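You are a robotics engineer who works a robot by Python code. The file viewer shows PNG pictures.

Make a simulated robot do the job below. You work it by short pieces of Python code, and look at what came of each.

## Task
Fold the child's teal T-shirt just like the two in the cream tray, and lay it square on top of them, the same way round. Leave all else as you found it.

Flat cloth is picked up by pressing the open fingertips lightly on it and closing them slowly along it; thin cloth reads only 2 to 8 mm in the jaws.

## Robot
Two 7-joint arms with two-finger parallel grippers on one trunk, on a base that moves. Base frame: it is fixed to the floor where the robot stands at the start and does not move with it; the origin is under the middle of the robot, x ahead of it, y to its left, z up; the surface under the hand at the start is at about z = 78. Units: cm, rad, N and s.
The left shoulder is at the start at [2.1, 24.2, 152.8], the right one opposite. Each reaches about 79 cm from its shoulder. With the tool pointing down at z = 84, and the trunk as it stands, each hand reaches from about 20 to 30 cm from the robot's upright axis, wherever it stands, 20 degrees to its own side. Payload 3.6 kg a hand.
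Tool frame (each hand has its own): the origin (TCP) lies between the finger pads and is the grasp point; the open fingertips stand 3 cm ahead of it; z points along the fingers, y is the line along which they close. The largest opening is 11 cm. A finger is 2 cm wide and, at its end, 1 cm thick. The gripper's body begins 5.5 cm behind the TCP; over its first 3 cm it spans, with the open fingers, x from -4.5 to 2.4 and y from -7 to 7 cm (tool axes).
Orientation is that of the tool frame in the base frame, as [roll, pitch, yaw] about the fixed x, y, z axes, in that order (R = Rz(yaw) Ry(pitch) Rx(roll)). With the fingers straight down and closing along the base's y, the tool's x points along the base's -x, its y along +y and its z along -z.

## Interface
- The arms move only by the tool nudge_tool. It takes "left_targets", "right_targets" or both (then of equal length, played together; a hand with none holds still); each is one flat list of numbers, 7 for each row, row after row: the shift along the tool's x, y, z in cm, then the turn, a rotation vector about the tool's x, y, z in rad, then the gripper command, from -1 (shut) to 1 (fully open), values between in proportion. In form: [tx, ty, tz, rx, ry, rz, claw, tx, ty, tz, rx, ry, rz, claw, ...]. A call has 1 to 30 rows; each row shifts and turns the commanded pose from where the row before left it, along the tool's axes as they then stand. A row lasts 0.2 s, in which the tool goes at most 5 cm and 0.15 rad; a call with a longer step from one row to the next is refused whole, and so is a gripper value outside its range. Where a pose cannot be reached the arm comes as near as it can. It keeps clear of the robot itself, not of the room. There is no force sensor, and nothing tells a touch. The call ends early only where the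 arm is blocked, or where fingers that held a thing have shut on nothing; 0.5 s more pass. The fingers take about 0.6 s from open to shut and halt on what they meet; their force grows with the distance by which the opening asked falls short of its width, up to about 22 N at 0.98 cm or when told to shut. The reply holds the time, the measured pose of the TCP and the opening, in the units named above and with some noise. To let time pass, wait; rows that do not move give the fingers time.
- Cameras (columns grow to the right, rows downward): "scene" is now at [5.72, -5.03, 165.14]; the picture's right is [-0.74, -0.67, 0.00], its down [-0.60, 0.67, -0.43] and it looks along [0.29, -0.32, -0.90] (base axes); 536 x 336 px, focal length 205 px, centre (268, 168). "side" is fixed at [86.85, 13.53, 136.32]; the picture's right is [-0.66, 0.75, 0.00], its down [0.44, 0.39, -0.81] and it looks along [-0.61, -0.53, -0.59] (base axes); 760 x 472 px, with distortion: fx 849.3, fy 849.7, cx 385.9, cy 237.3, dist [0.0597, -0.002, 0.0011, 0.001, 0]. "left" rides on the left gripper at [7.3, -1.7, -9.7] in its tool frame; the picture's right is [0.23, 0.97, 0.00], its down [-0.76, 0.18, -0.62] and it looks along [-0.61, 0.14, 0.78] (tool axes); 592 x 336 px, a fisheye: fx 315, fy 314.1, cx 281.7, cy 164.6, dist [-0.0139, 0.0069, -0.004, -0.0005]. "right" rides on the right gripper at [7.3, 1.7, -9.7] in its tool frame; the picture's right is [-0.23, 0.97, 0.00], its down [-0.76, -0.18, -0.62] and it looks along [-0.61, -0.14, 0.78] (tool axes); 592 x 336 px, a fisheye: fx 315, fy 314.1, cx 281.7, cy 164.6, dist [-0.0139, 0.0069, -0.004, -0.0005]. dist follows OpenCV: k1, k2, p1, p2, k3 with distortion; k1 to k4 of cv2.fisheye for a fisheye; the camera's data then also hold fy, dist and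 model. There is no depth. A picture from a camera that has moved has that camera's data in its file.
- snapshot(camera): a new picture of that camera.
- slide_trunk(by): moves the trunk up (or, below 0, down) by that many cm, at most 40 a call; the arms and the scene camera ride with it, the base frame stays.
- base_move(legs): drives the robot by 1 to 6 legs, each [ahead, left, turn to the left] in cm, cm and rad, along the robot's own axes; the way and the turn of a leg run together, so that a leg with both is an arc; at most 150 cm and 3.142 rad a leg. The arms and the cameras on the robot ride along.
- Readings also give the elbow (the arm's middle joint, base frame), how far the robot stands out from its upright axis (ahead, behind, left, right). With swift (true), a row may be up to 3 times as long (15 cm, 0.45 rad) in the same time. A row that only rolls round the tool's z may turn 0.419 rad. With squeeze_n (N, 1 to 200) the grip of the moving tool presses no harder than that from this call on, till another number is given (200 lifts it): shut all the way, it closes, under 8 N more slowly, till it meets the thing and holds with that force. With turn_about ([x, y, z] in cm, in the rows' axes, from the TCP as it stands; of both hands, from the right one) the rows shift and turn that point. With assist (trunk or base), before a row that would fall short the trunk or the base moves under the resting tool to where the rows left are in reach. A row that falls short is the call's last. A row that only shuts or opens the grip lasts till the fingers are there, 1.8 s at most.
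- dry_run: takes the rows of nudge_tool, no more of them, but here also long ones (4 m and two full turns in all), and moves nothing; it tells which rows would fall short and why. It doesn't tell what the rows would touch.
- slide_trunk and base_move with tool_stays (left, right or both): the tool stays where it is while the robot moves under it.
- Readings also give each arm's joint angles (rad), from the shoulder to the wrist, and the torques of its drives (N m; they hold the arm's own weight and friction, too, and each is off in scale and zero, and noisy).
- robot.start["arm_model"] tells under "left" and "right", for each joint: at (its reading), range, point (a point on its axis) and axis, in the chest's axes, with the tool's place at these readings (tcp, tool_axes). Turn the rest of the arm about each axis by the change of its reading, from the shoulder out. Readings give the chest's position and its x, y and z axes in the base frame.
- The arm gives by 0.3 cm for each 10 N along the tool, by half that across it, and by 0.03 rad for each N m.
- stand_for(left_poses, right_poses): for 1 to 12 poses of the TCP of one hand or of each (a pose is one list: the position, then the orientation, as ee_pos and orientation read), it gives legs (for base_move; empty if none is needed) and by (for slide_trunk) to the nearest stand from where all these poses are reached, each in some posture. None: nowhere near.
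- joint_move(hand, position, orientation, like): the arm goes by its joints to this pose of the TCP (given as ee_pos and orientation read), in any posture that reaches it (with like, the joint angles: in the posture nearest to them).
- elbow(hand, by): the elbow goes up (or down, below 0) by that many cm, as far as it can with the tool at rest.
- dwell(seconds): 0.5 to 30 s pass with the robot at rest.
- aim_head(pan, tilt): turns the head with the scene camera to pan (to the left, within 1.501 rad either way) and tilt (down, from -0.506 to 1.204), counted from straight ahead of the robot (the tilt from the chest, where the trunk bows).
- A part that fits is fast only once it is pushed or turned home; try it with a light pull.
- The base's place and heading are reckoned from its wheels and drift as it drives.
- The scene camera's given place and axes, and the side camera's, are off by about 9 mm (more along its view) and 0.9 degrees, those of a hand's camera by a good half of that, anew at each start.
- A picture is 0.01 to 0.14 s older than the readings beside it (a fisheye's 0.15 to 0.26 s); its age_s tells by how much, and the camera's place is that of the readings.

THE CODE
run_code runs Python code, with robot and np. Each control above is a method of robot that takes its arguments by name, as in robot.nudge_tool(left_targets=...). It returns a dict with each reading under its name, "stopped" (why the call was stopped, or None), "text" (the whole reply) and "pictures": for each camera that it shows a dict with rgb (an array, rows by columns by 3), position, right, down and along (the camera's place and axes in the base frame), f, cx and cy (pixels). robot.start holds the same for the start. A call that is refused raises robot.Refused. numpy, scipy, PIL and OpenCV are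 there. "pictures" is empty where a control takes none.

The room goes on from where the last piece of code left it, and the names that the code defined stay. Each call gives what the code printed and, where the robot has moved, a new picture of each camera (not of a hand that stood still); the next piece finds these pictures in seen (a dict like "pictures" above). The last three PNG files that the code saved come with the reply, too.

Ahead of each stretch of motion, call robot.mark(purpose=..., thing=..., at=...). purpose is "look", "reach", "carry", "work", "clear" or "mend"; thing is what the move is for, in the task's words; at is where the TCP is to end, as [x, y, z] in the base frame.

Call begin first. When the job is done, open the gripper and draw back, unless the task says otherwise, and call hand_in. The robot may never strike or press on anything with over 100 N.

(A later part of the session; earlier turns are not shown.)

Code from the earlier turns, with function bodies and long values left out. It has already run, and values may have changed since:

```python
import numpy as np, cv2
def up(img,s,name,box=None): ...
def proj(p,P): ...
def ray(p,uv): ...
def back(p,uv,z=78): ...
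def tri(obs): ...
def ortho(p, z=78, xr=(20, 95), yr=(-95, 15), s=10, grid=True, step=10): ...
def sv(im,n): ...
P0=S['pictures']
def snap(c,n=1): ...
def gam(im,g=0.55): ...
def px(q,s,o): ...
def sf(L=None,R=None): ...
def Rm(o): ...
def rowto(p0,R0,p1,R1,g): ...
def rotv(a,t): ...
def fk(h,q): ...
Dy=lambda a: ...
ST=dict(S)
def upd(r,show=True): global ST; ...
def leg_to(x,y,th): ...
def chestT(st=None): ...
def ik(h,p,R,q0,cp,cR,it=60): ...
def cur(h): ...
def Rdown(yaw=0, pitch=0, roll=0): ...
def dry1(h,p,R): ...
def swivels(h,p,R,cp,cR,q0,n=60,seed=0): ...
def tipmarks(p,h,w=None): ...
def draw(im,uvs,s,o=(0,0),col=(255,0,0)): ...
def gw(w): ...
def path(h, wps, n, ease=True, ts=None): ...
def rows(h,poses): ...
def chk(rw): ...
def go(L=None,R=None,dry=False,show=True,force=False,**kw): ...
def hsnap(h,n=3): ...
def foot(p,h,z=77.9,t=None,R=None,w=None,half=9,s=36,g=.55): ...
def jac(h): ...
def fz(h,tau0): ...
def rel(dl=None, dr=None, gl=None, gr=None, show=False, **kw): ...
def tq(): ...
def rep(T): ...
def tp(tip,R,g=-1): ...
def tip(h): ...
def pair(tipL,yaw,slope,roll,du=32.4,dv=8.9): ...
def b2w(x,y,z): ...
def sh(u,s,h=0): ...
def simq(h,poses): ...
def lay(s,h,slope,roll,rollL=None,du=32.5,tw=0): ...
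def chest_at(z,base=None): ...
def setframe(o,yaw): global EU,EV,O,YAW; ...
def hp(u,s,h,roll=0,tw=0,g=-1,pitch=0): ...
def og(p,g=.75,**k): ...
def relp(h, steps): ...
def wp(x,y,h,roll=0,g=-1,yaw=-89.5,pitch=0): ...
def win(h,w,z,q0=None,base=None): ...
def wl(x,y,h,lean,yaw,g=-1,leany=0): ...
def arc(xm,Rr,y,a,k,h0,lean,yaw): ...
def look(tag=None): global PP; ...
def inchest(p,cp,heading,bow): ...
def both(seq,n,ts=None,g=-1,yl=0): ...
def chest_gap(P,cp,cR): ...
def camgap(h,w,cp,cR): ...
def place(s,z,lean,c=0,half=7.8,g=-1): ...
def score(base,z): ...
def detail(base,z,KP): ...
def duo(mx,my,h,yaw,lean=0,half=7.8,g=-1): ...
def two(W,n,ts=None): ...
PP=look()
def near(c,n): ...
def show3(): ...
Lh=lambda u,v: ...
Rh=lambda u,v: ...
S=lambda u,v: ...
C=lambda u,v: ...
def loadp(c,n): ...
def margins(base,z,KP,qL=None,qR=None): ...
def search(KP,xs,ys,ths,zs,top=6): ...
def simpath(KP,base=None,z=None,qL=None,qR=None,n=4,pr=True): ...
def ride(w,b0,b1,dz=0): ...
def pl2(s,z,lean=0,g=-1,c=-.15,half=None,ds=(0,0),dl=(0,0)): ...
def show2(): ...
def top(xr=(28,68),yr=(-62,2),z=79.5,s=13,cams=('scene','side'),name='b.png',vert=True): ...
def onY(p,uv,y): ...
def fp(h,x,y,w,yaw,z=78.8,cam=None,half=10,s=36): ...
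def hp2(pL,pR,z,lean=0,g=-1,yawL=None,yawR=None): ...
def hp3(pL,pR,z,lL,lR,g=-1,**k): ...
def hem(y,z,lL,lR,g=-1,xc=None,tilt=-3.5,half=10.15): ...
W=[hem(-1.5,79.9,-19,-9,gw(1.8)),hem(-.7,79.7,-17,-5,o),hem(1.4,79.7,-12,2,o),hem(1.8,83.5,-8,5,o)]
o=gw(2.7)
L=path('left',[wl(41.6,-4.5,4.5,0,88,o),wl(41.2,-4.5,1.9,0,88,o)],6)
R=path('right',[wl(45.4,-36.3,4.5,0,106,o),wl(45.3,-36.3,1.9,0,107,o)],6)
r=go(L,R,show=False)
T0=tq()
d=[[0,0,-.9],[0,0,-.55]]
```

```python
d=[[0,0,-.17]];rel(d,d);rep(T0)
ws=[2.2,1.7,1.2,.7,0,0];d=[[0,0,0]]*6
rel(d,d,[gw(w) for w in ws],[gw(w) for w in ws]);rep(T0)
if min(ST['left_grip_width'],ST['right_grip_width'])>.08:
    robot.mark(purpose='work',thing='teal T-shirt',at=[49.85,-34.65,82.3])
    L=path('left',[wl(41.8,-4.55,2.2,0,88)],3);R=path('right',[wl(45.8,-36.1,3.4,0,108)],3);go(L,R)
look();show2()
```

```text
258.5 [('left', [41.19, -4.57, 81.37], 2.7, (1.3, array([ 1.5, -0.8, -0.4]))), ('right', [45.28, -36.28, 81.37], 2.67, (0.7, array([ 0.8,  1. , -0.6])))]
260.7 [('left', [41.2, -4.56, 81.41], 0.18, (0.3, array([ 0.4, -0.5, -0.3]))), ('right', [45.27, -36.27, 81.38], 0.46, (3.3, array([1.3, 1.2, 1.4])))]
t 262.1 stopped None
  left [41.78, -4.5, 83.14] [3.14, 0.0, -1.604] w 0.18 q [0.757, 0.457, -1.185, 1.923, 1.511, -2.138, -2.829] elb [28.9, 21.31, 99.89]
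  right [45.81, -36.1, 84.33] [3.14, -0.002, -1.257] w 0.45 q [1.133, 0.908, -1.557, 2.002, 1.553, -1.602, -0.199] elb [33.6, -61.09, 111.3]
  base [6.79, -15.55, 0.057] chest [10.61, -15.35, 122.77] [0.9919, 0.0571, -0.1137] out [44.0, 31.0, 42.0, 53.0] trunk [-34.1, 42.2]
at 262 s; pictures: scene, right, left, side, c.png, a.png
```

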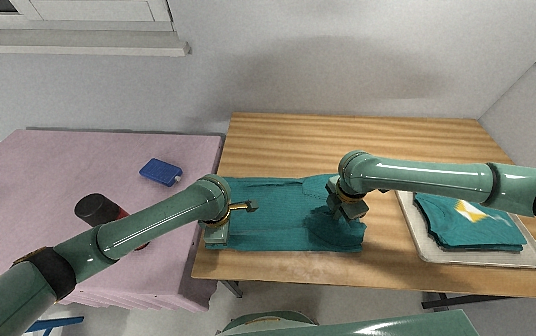

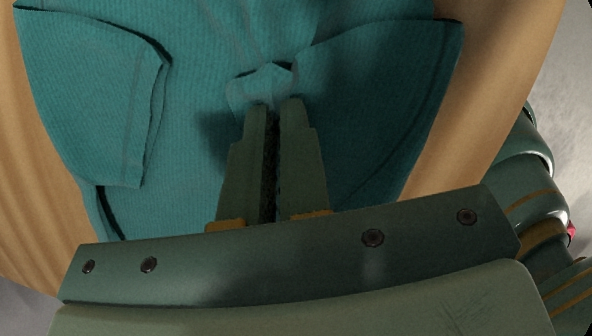

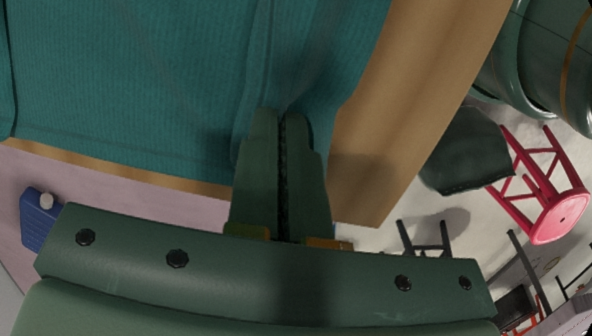

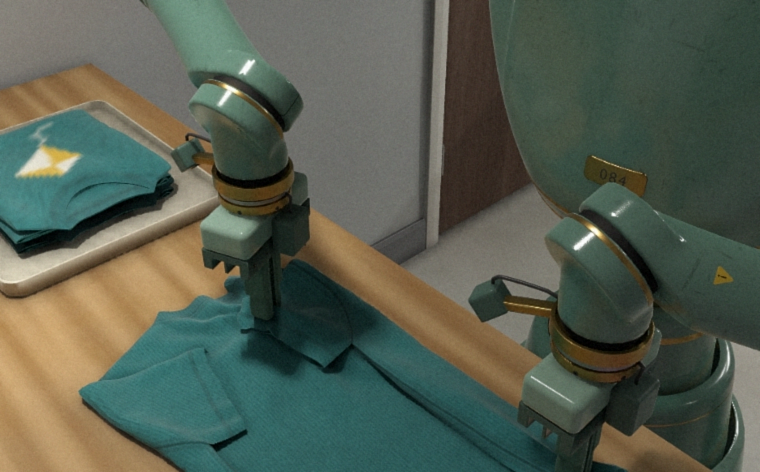

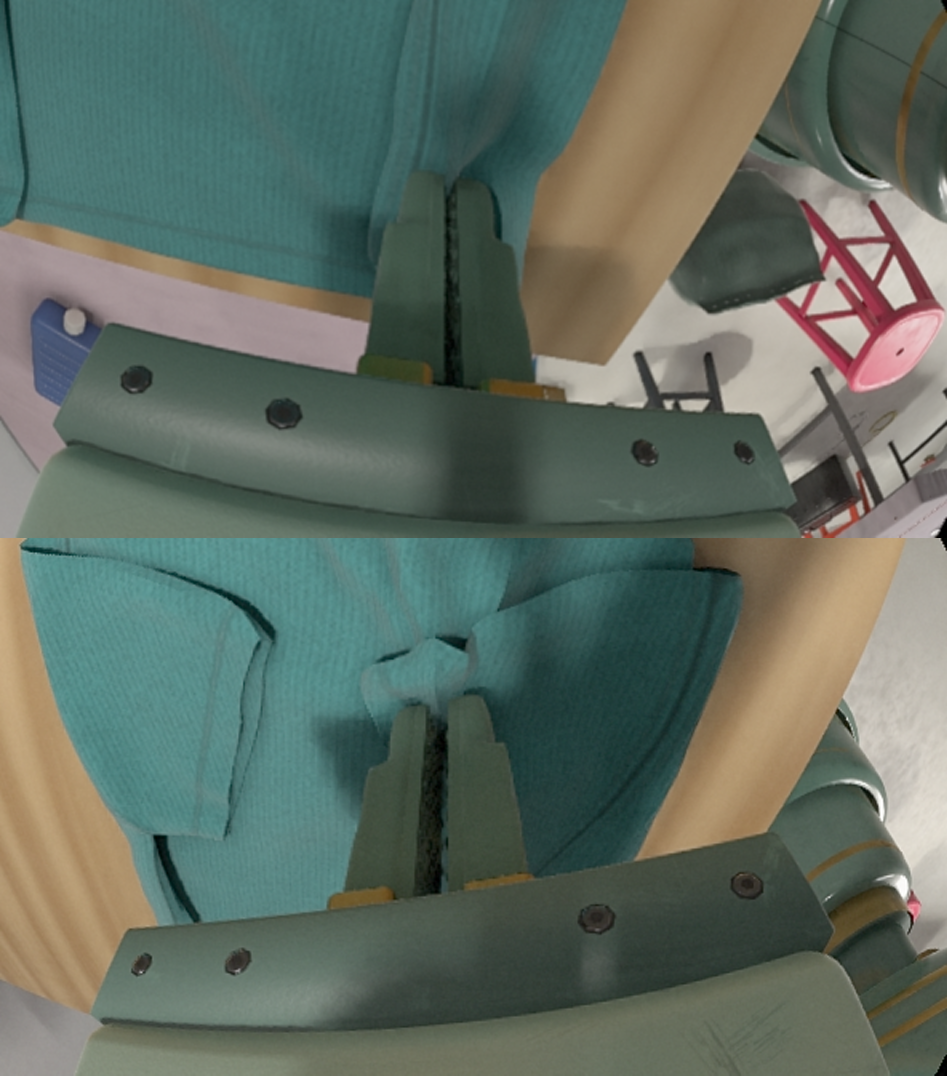

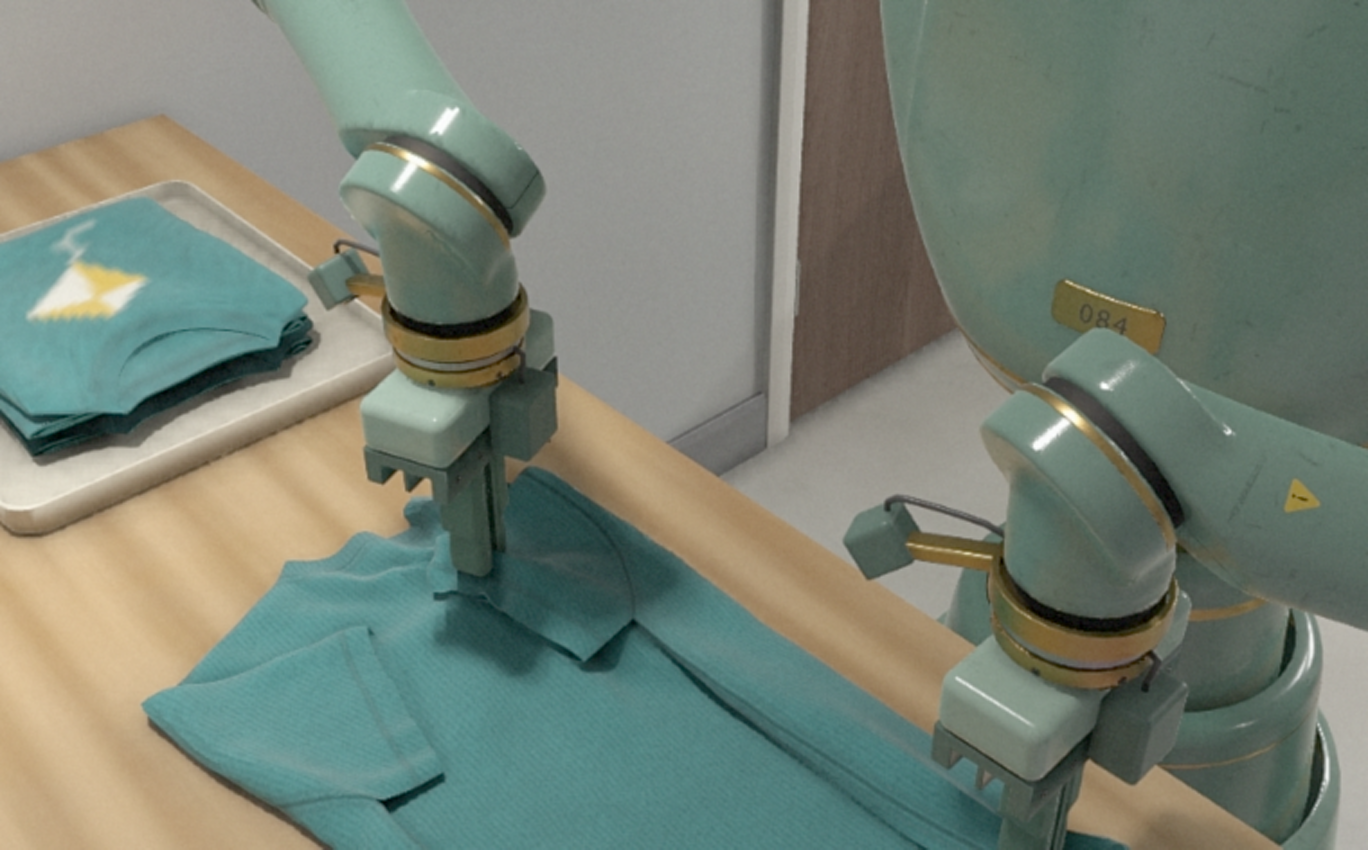

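```python
up(gam(PP['right']['f32'],.55),4.5,'a.png',(90,0,440,220))
s_=snap('side',6);up(gam(s_['f32'],.55),6,'b.png',(130,230,400,410))
```

```text
at 262 s; pictures: a.png, b.png
```

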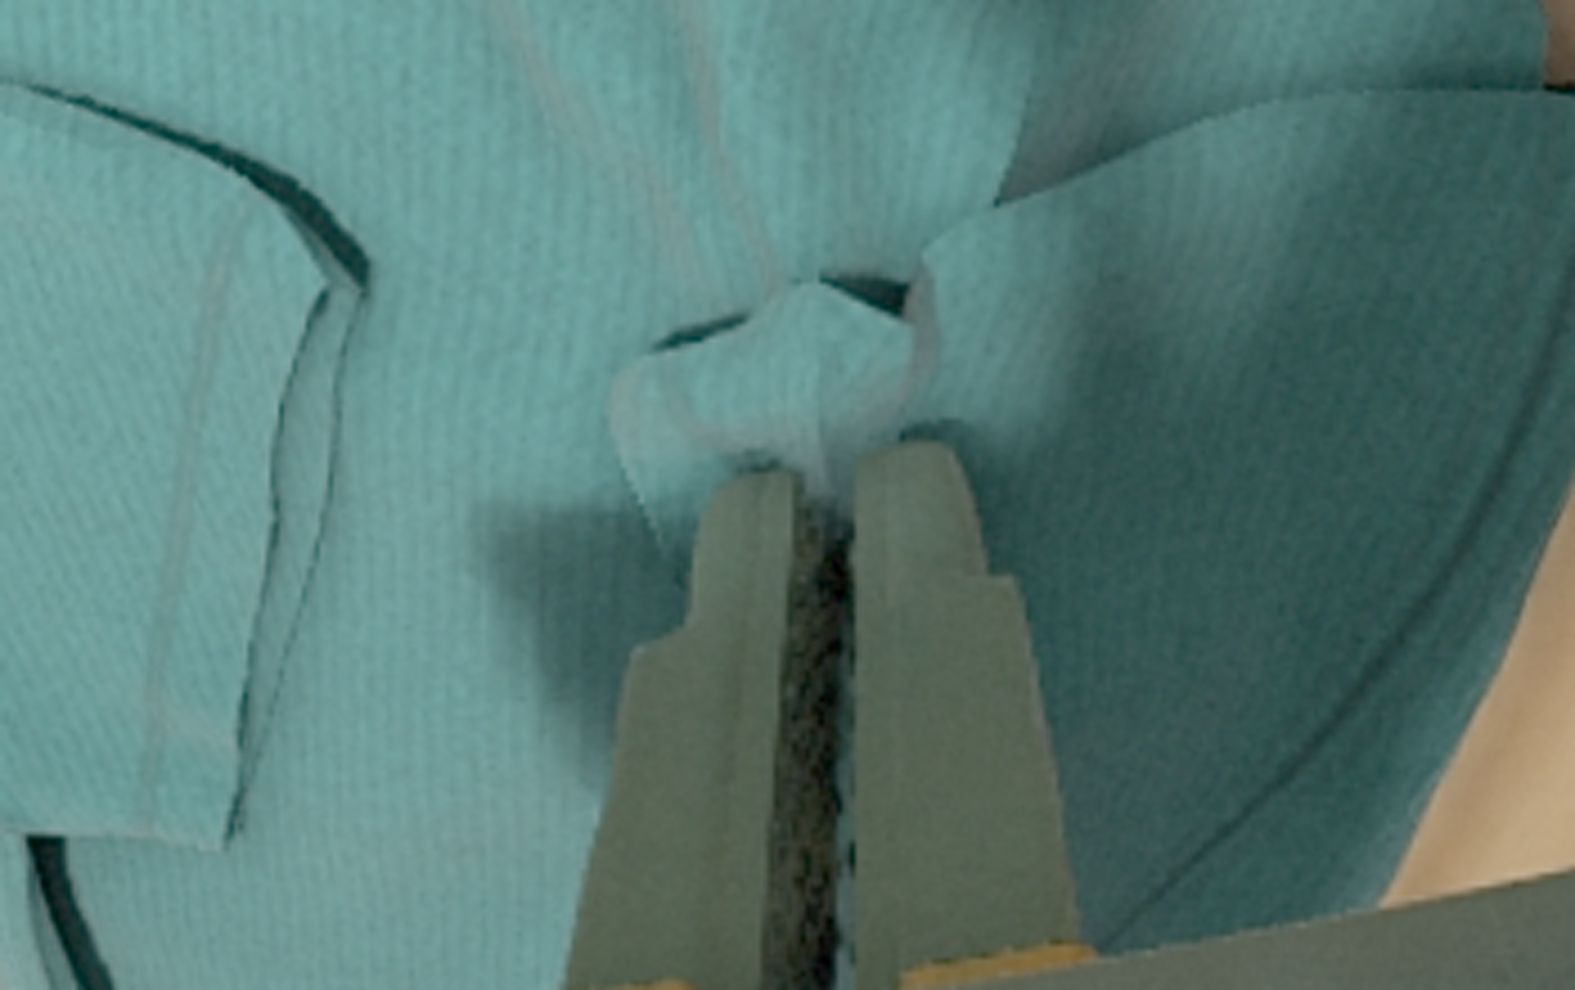

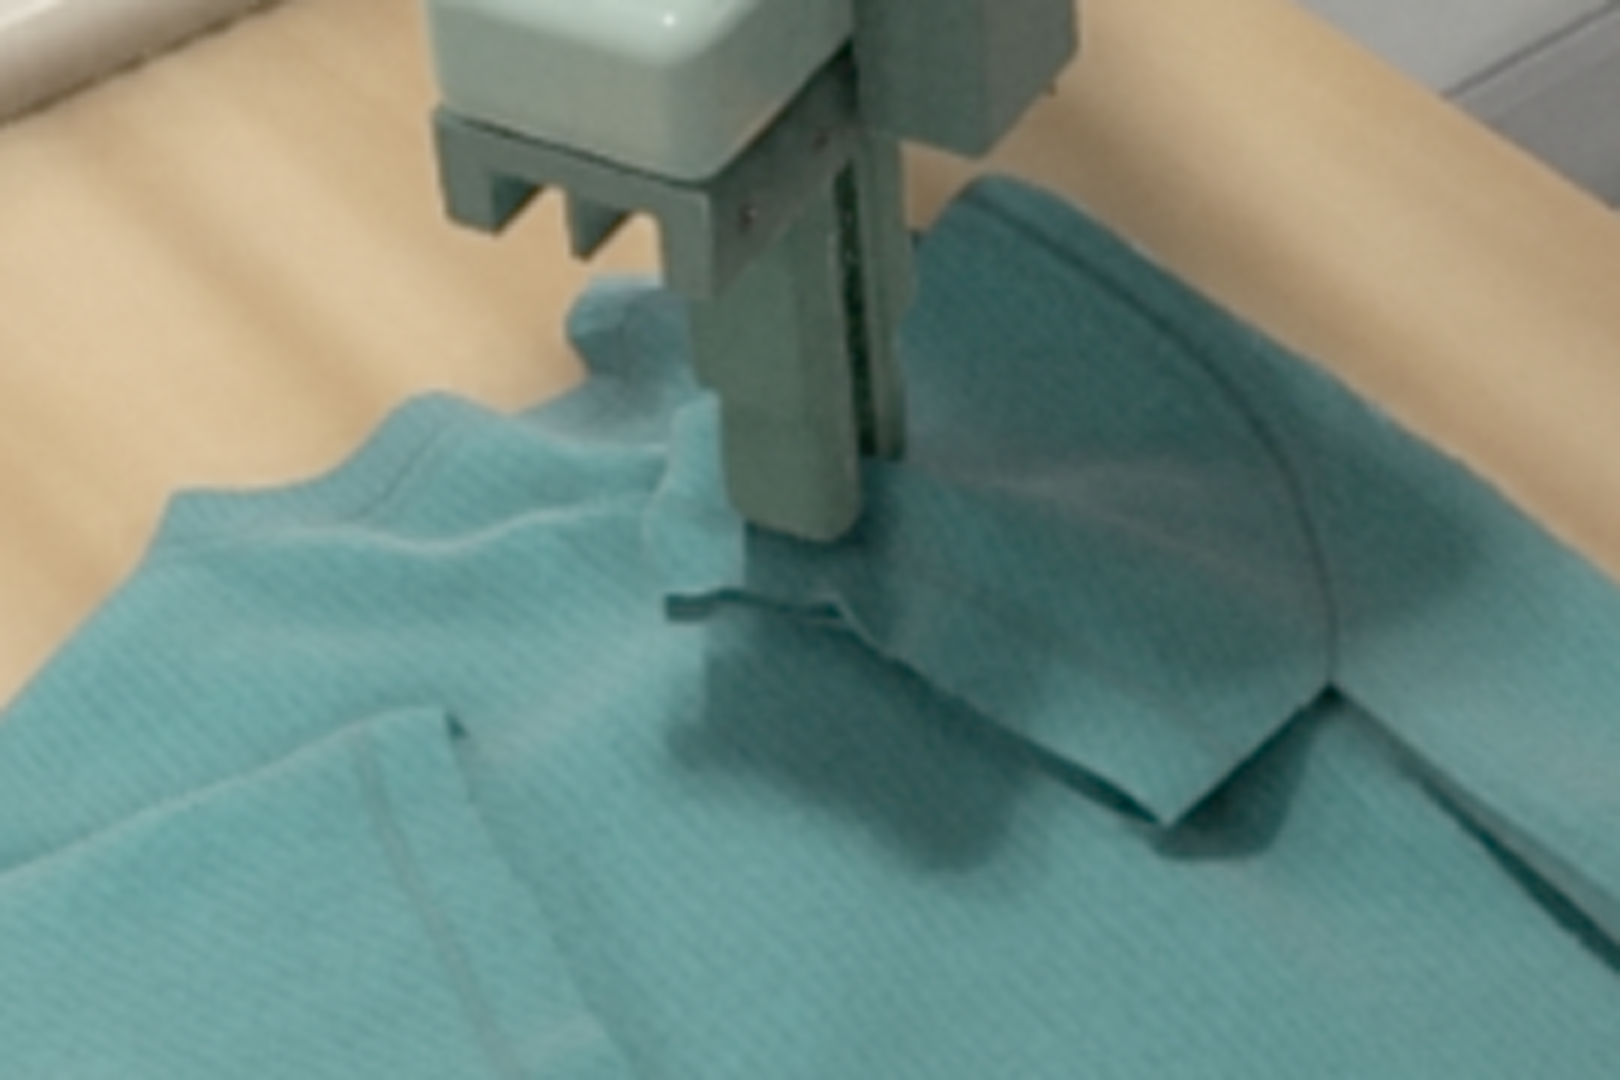

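```python
robot.mark(purpose='mend',thing='teal T-shirt',at=[45.3,-36.3,82.5])
R=path('right',[wl(45.3,-36.3,1.6,0,107),wl(45.3,-36.3,.42,0,107)],4,ts=[2,3])
R+=[wl(45.3,-36.3,.42,0,107,gw(w)) for w in(1.2,1.8,2.4,3.0,3.4,3.4)]+[wl(45.3,-36.3,1.0,0,107,gw(3.4)),wl(45.3,-36.3,2.0,0,107,gw(3.0))]
go(None,R);look();show2()
up(gam(PP['side']['f32'],.55),5,'a.png',(70,220,400,450))
```

```text
t 265.3 stopped None
  left [41.78, -4.5, 83.13] [3.138, -0.002, -1.604] w 0.18 q [0.756, 0.457, -1.185, 1.923, 1.511, -2.136, -2.831] elb [28.9, 21.31, 99.89]
  right [45.33, -36.35, 82.93] [3.142, -0.002, -1.274] w 3.02 q [1.096, 0.909, -1.56, 1.99, 1.506, -1.569, -0.197] elb [33.1, -61.1, 110.71]
  base [6.79, -15.55, 0.057] chest [10.61, -15.35, 122.77] [0.9919, 0.0571, -0.1136] out [44.0, 31.0, 42.0, 53.0] trunk [-34.1, 42.2]
at 265 s; pictures: scene, right, side, c.png, a.png
```

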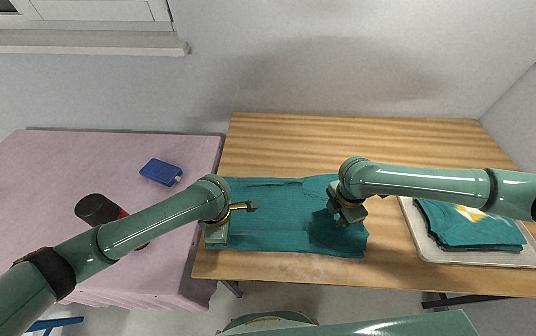

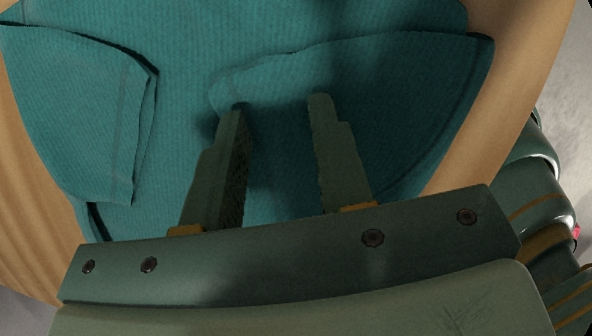

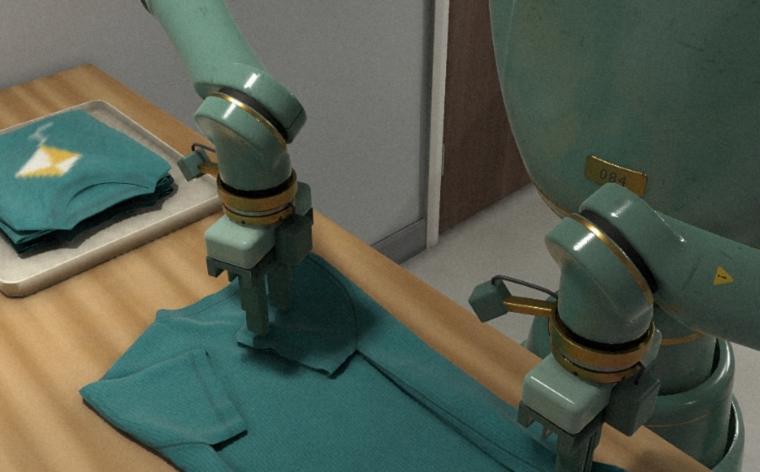

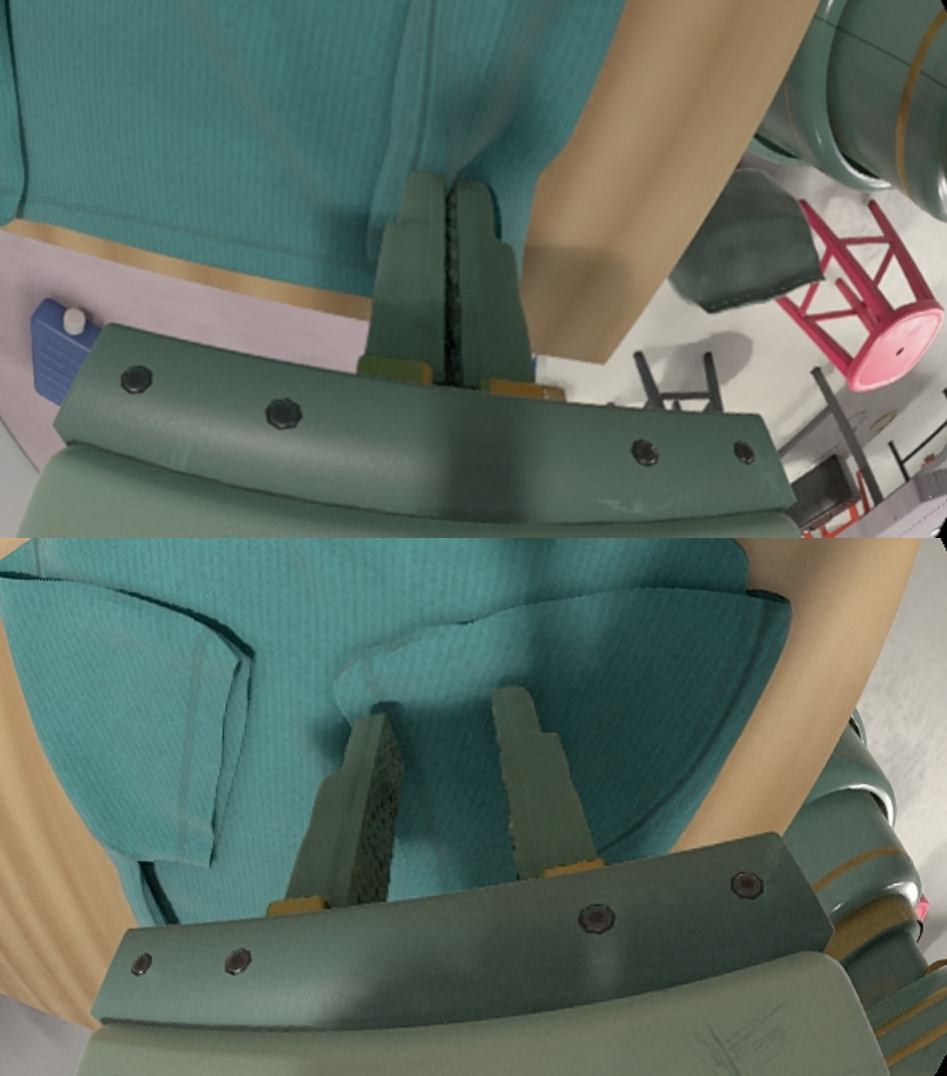

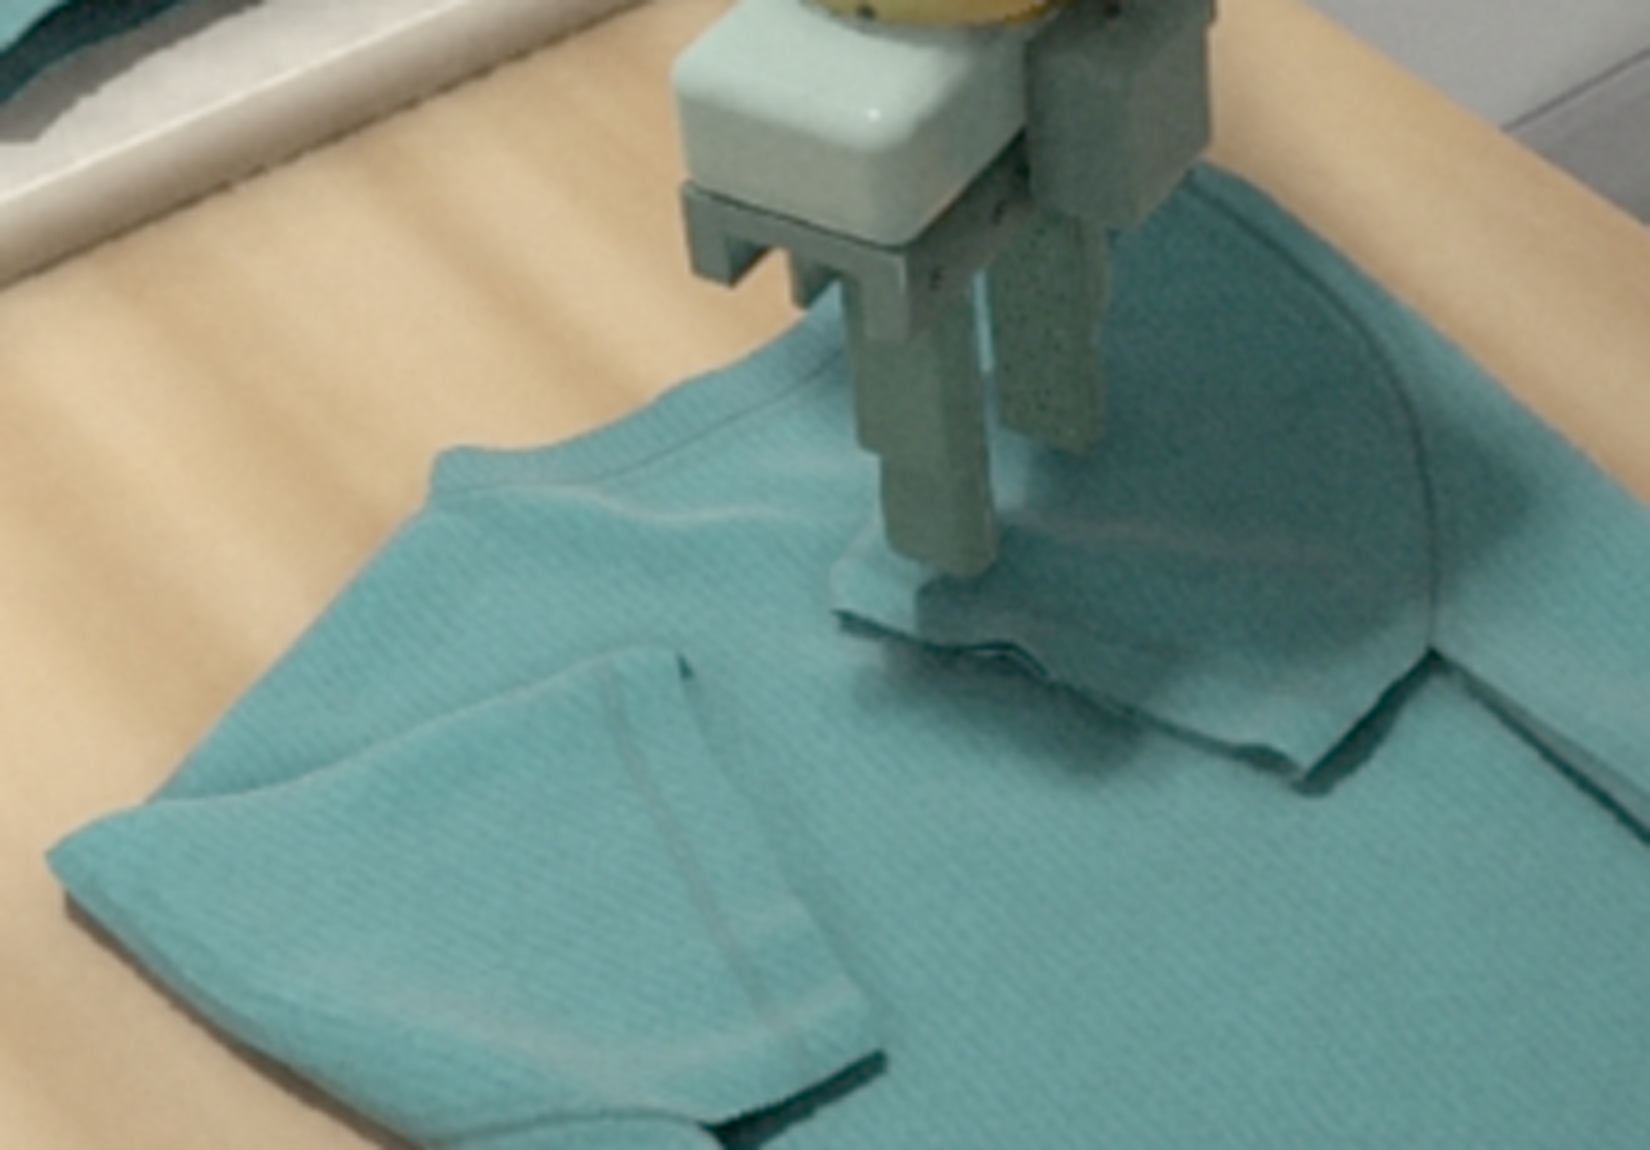

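```python
o=gw(2.1);pR=(45.7,-35.0)
robot.mark(purpose='mend',thing='teal T-shirt',at=[45.7,-35.0,81.6])
R=path('right',[wl(*pR,1.5,0,107,o),wl(*pR,.6,0,107,o)],4,ts=[2,3])+[wl(*pR,.6,0,107,gw(w)) for w in(2.1,1.6,1.1,.6,0,0)]
go(None,R,show=False);print(ST['right_ee_pos'],ST['right_grip_width'])
if ST['right_grip_width']>.08:
    go(None,path('right',[wl(46.4,-34.7,2.8,0,108)],3))
look();show2()
up(gam(PP['side']['f32'],.55),5,'a.png',(70,220,400,450))
```

```text
[45.72, -34.96, 81.68] 0.0
at 287 s; pictures: scene, right, side, c.png, a.png
```

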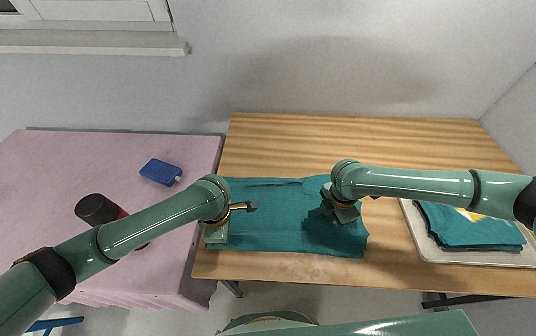

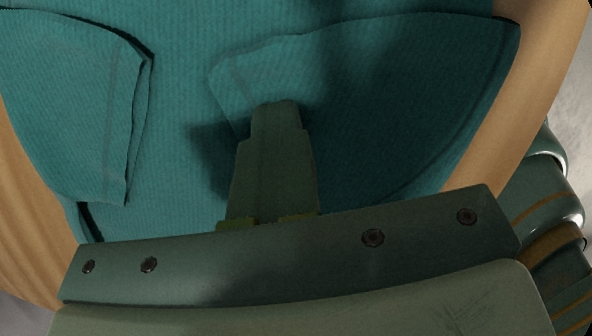

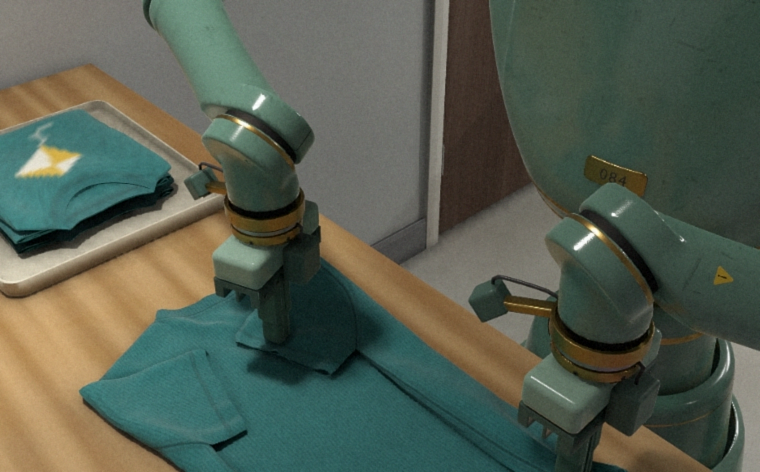

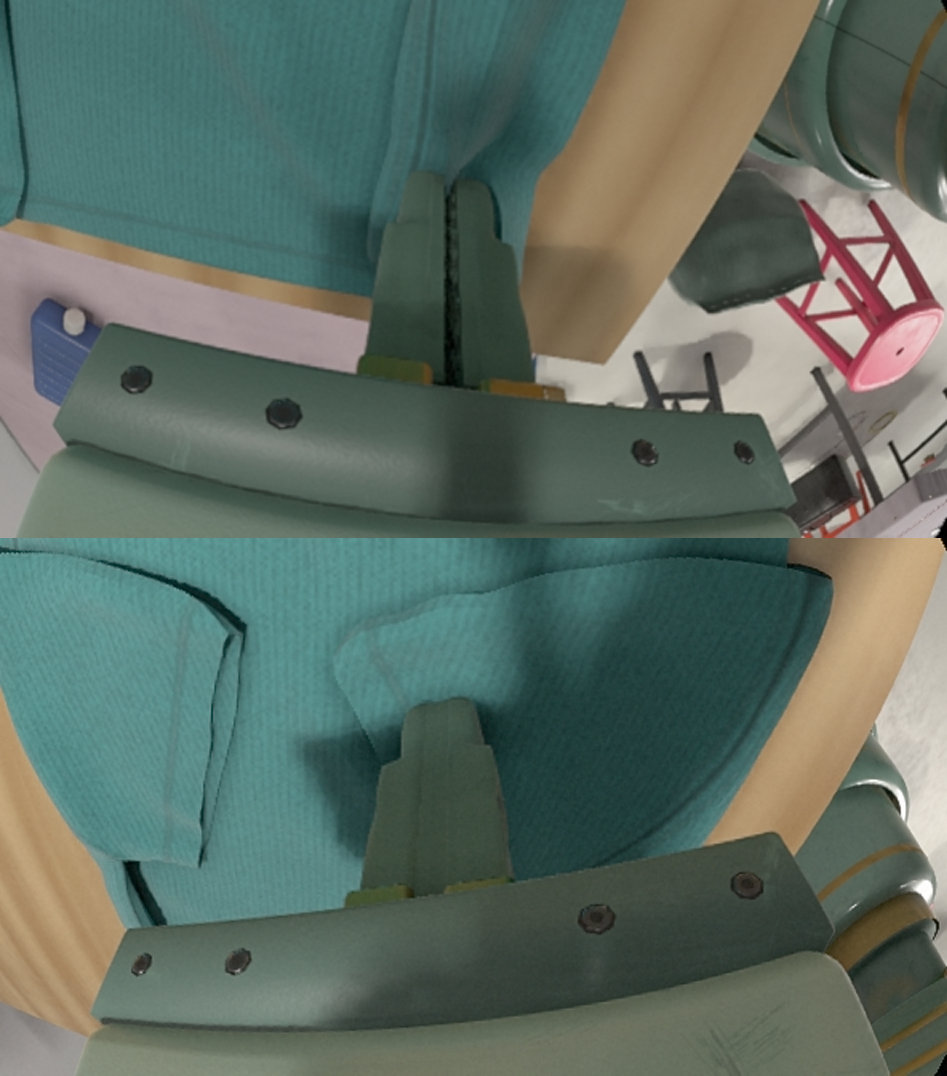

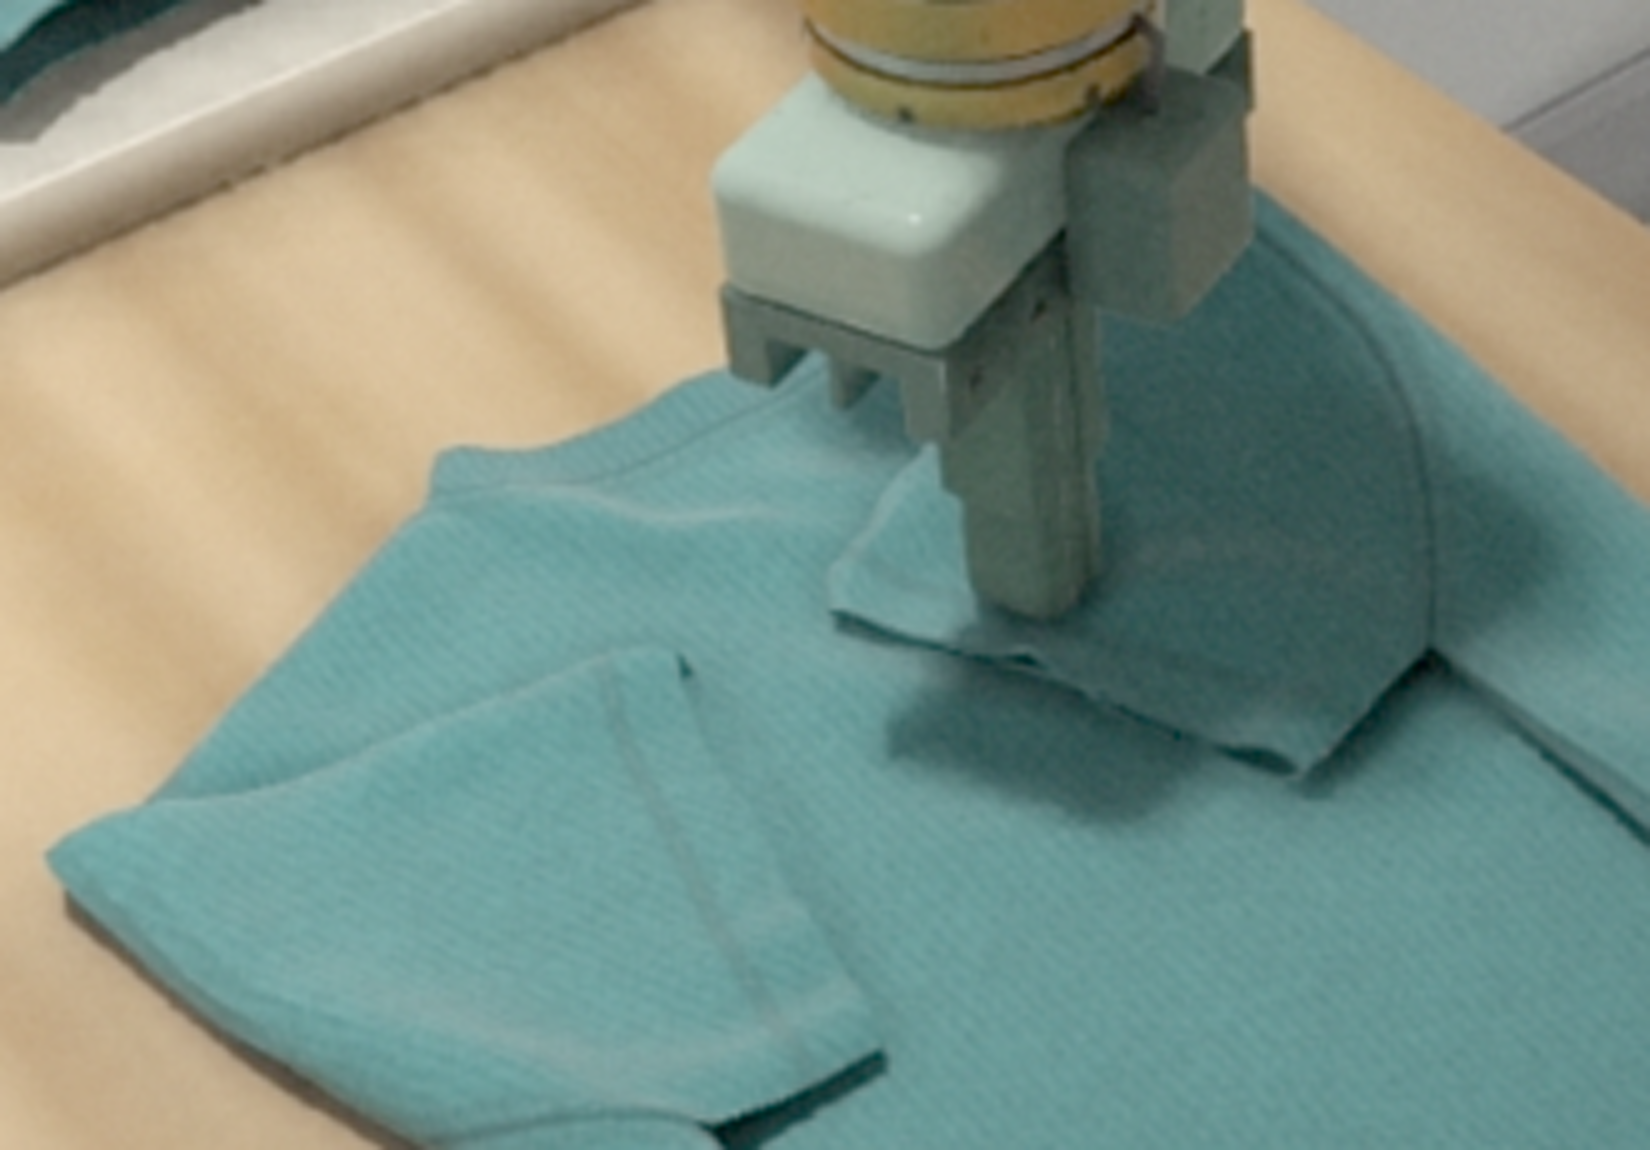

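```python
sv(np.hstack([fp('right',47.0,-34.4,2.6,107,z=78.5,half=9,s=50),og(PP['side'],z=78.5,xr=(38,56),yr=(-43,-25),s=50,step=2,g=.55)]),'a.png')
```

```text
at 287 s; pictures: a.png
```

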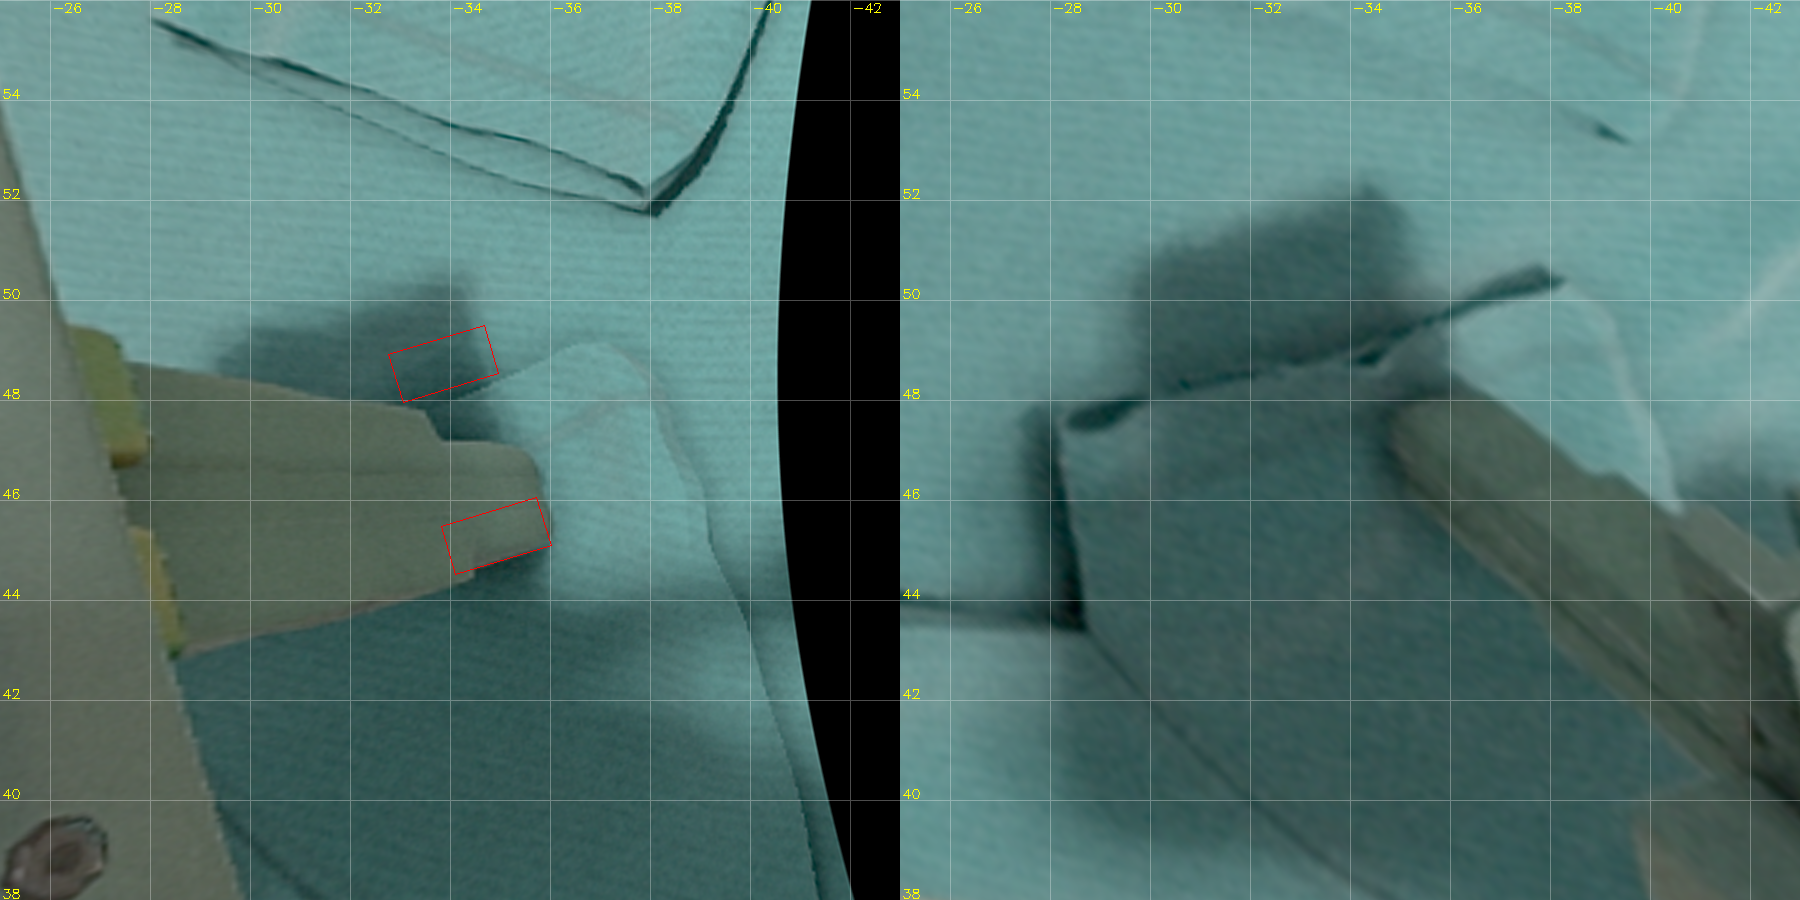

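```python
o=gw(2.7);n=np.array([.94,.34]);c=np.array([47.75,-35.6])
R=path('right',[wl(45.9,-35.1,1.7,0,107,gw(.8)),wl(47.4,-35.5,2.0,0,109,o),wl(*c,1.2,0,110,o),wl(*c,.4,0,110,o)],7,ts=[1.5,3.5,5,6.5])
R+=[wl(*(c-n*(2.7-max(w,.2))/2),.4,0,110,gw(w)) for w in(2.2,1.7,1.2,.7,0)]+[wl(*(c-n*1.27),.42,0,110,-1)]
go(None,R,show=False);print(ST['t'],ST['right_ee_pos'],ST['right_grip_width'])
if ST['right_grip_width']>.08:
    go(None,path('right',[wl(47.3,-35.7,2.8,0,111)],3))
def look1():
    global PP
    PP={c:snap(c,1) for c in ['scene','side']};PP['right']=hsnap('right',1);PP['left']=hsnap('left',1);return PP
look1();show2()
up(gam(PP['side']['f32'],.55),5,'a.png',(70,220,400,450))
```

```text
289.8 [46.56, -35.99, 81.4] 0.27
t 291.0 stopped None
  left [41.77, -4.5, 83.14] [3.138, -0.002, -1.604] w 0.18 q [0.756, 0.457, -1.185, 1.923, 1.511, -2.136, -2.831] elb [28.9, 21.31, 99.89]
  right [47.2, -35.71, 83.81] [-3.138, -0.002, -1.201] w 0.27 q [1.127, 0.874, -1.543, 1.941, 1.553, -1.593, -0.29] elb [34.08, -60.3, 110.9]
  base [6.79, -15.55, 0.057] chest [10.6, -15.35, 122.77] [0.9919, 0.0571, -0.1136] out [46.0, 31.0, 42.0, 53.0] trunk [-34.1, 42.2]
at 291 s; pictures: scene, right, side, c.png, a.png
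```

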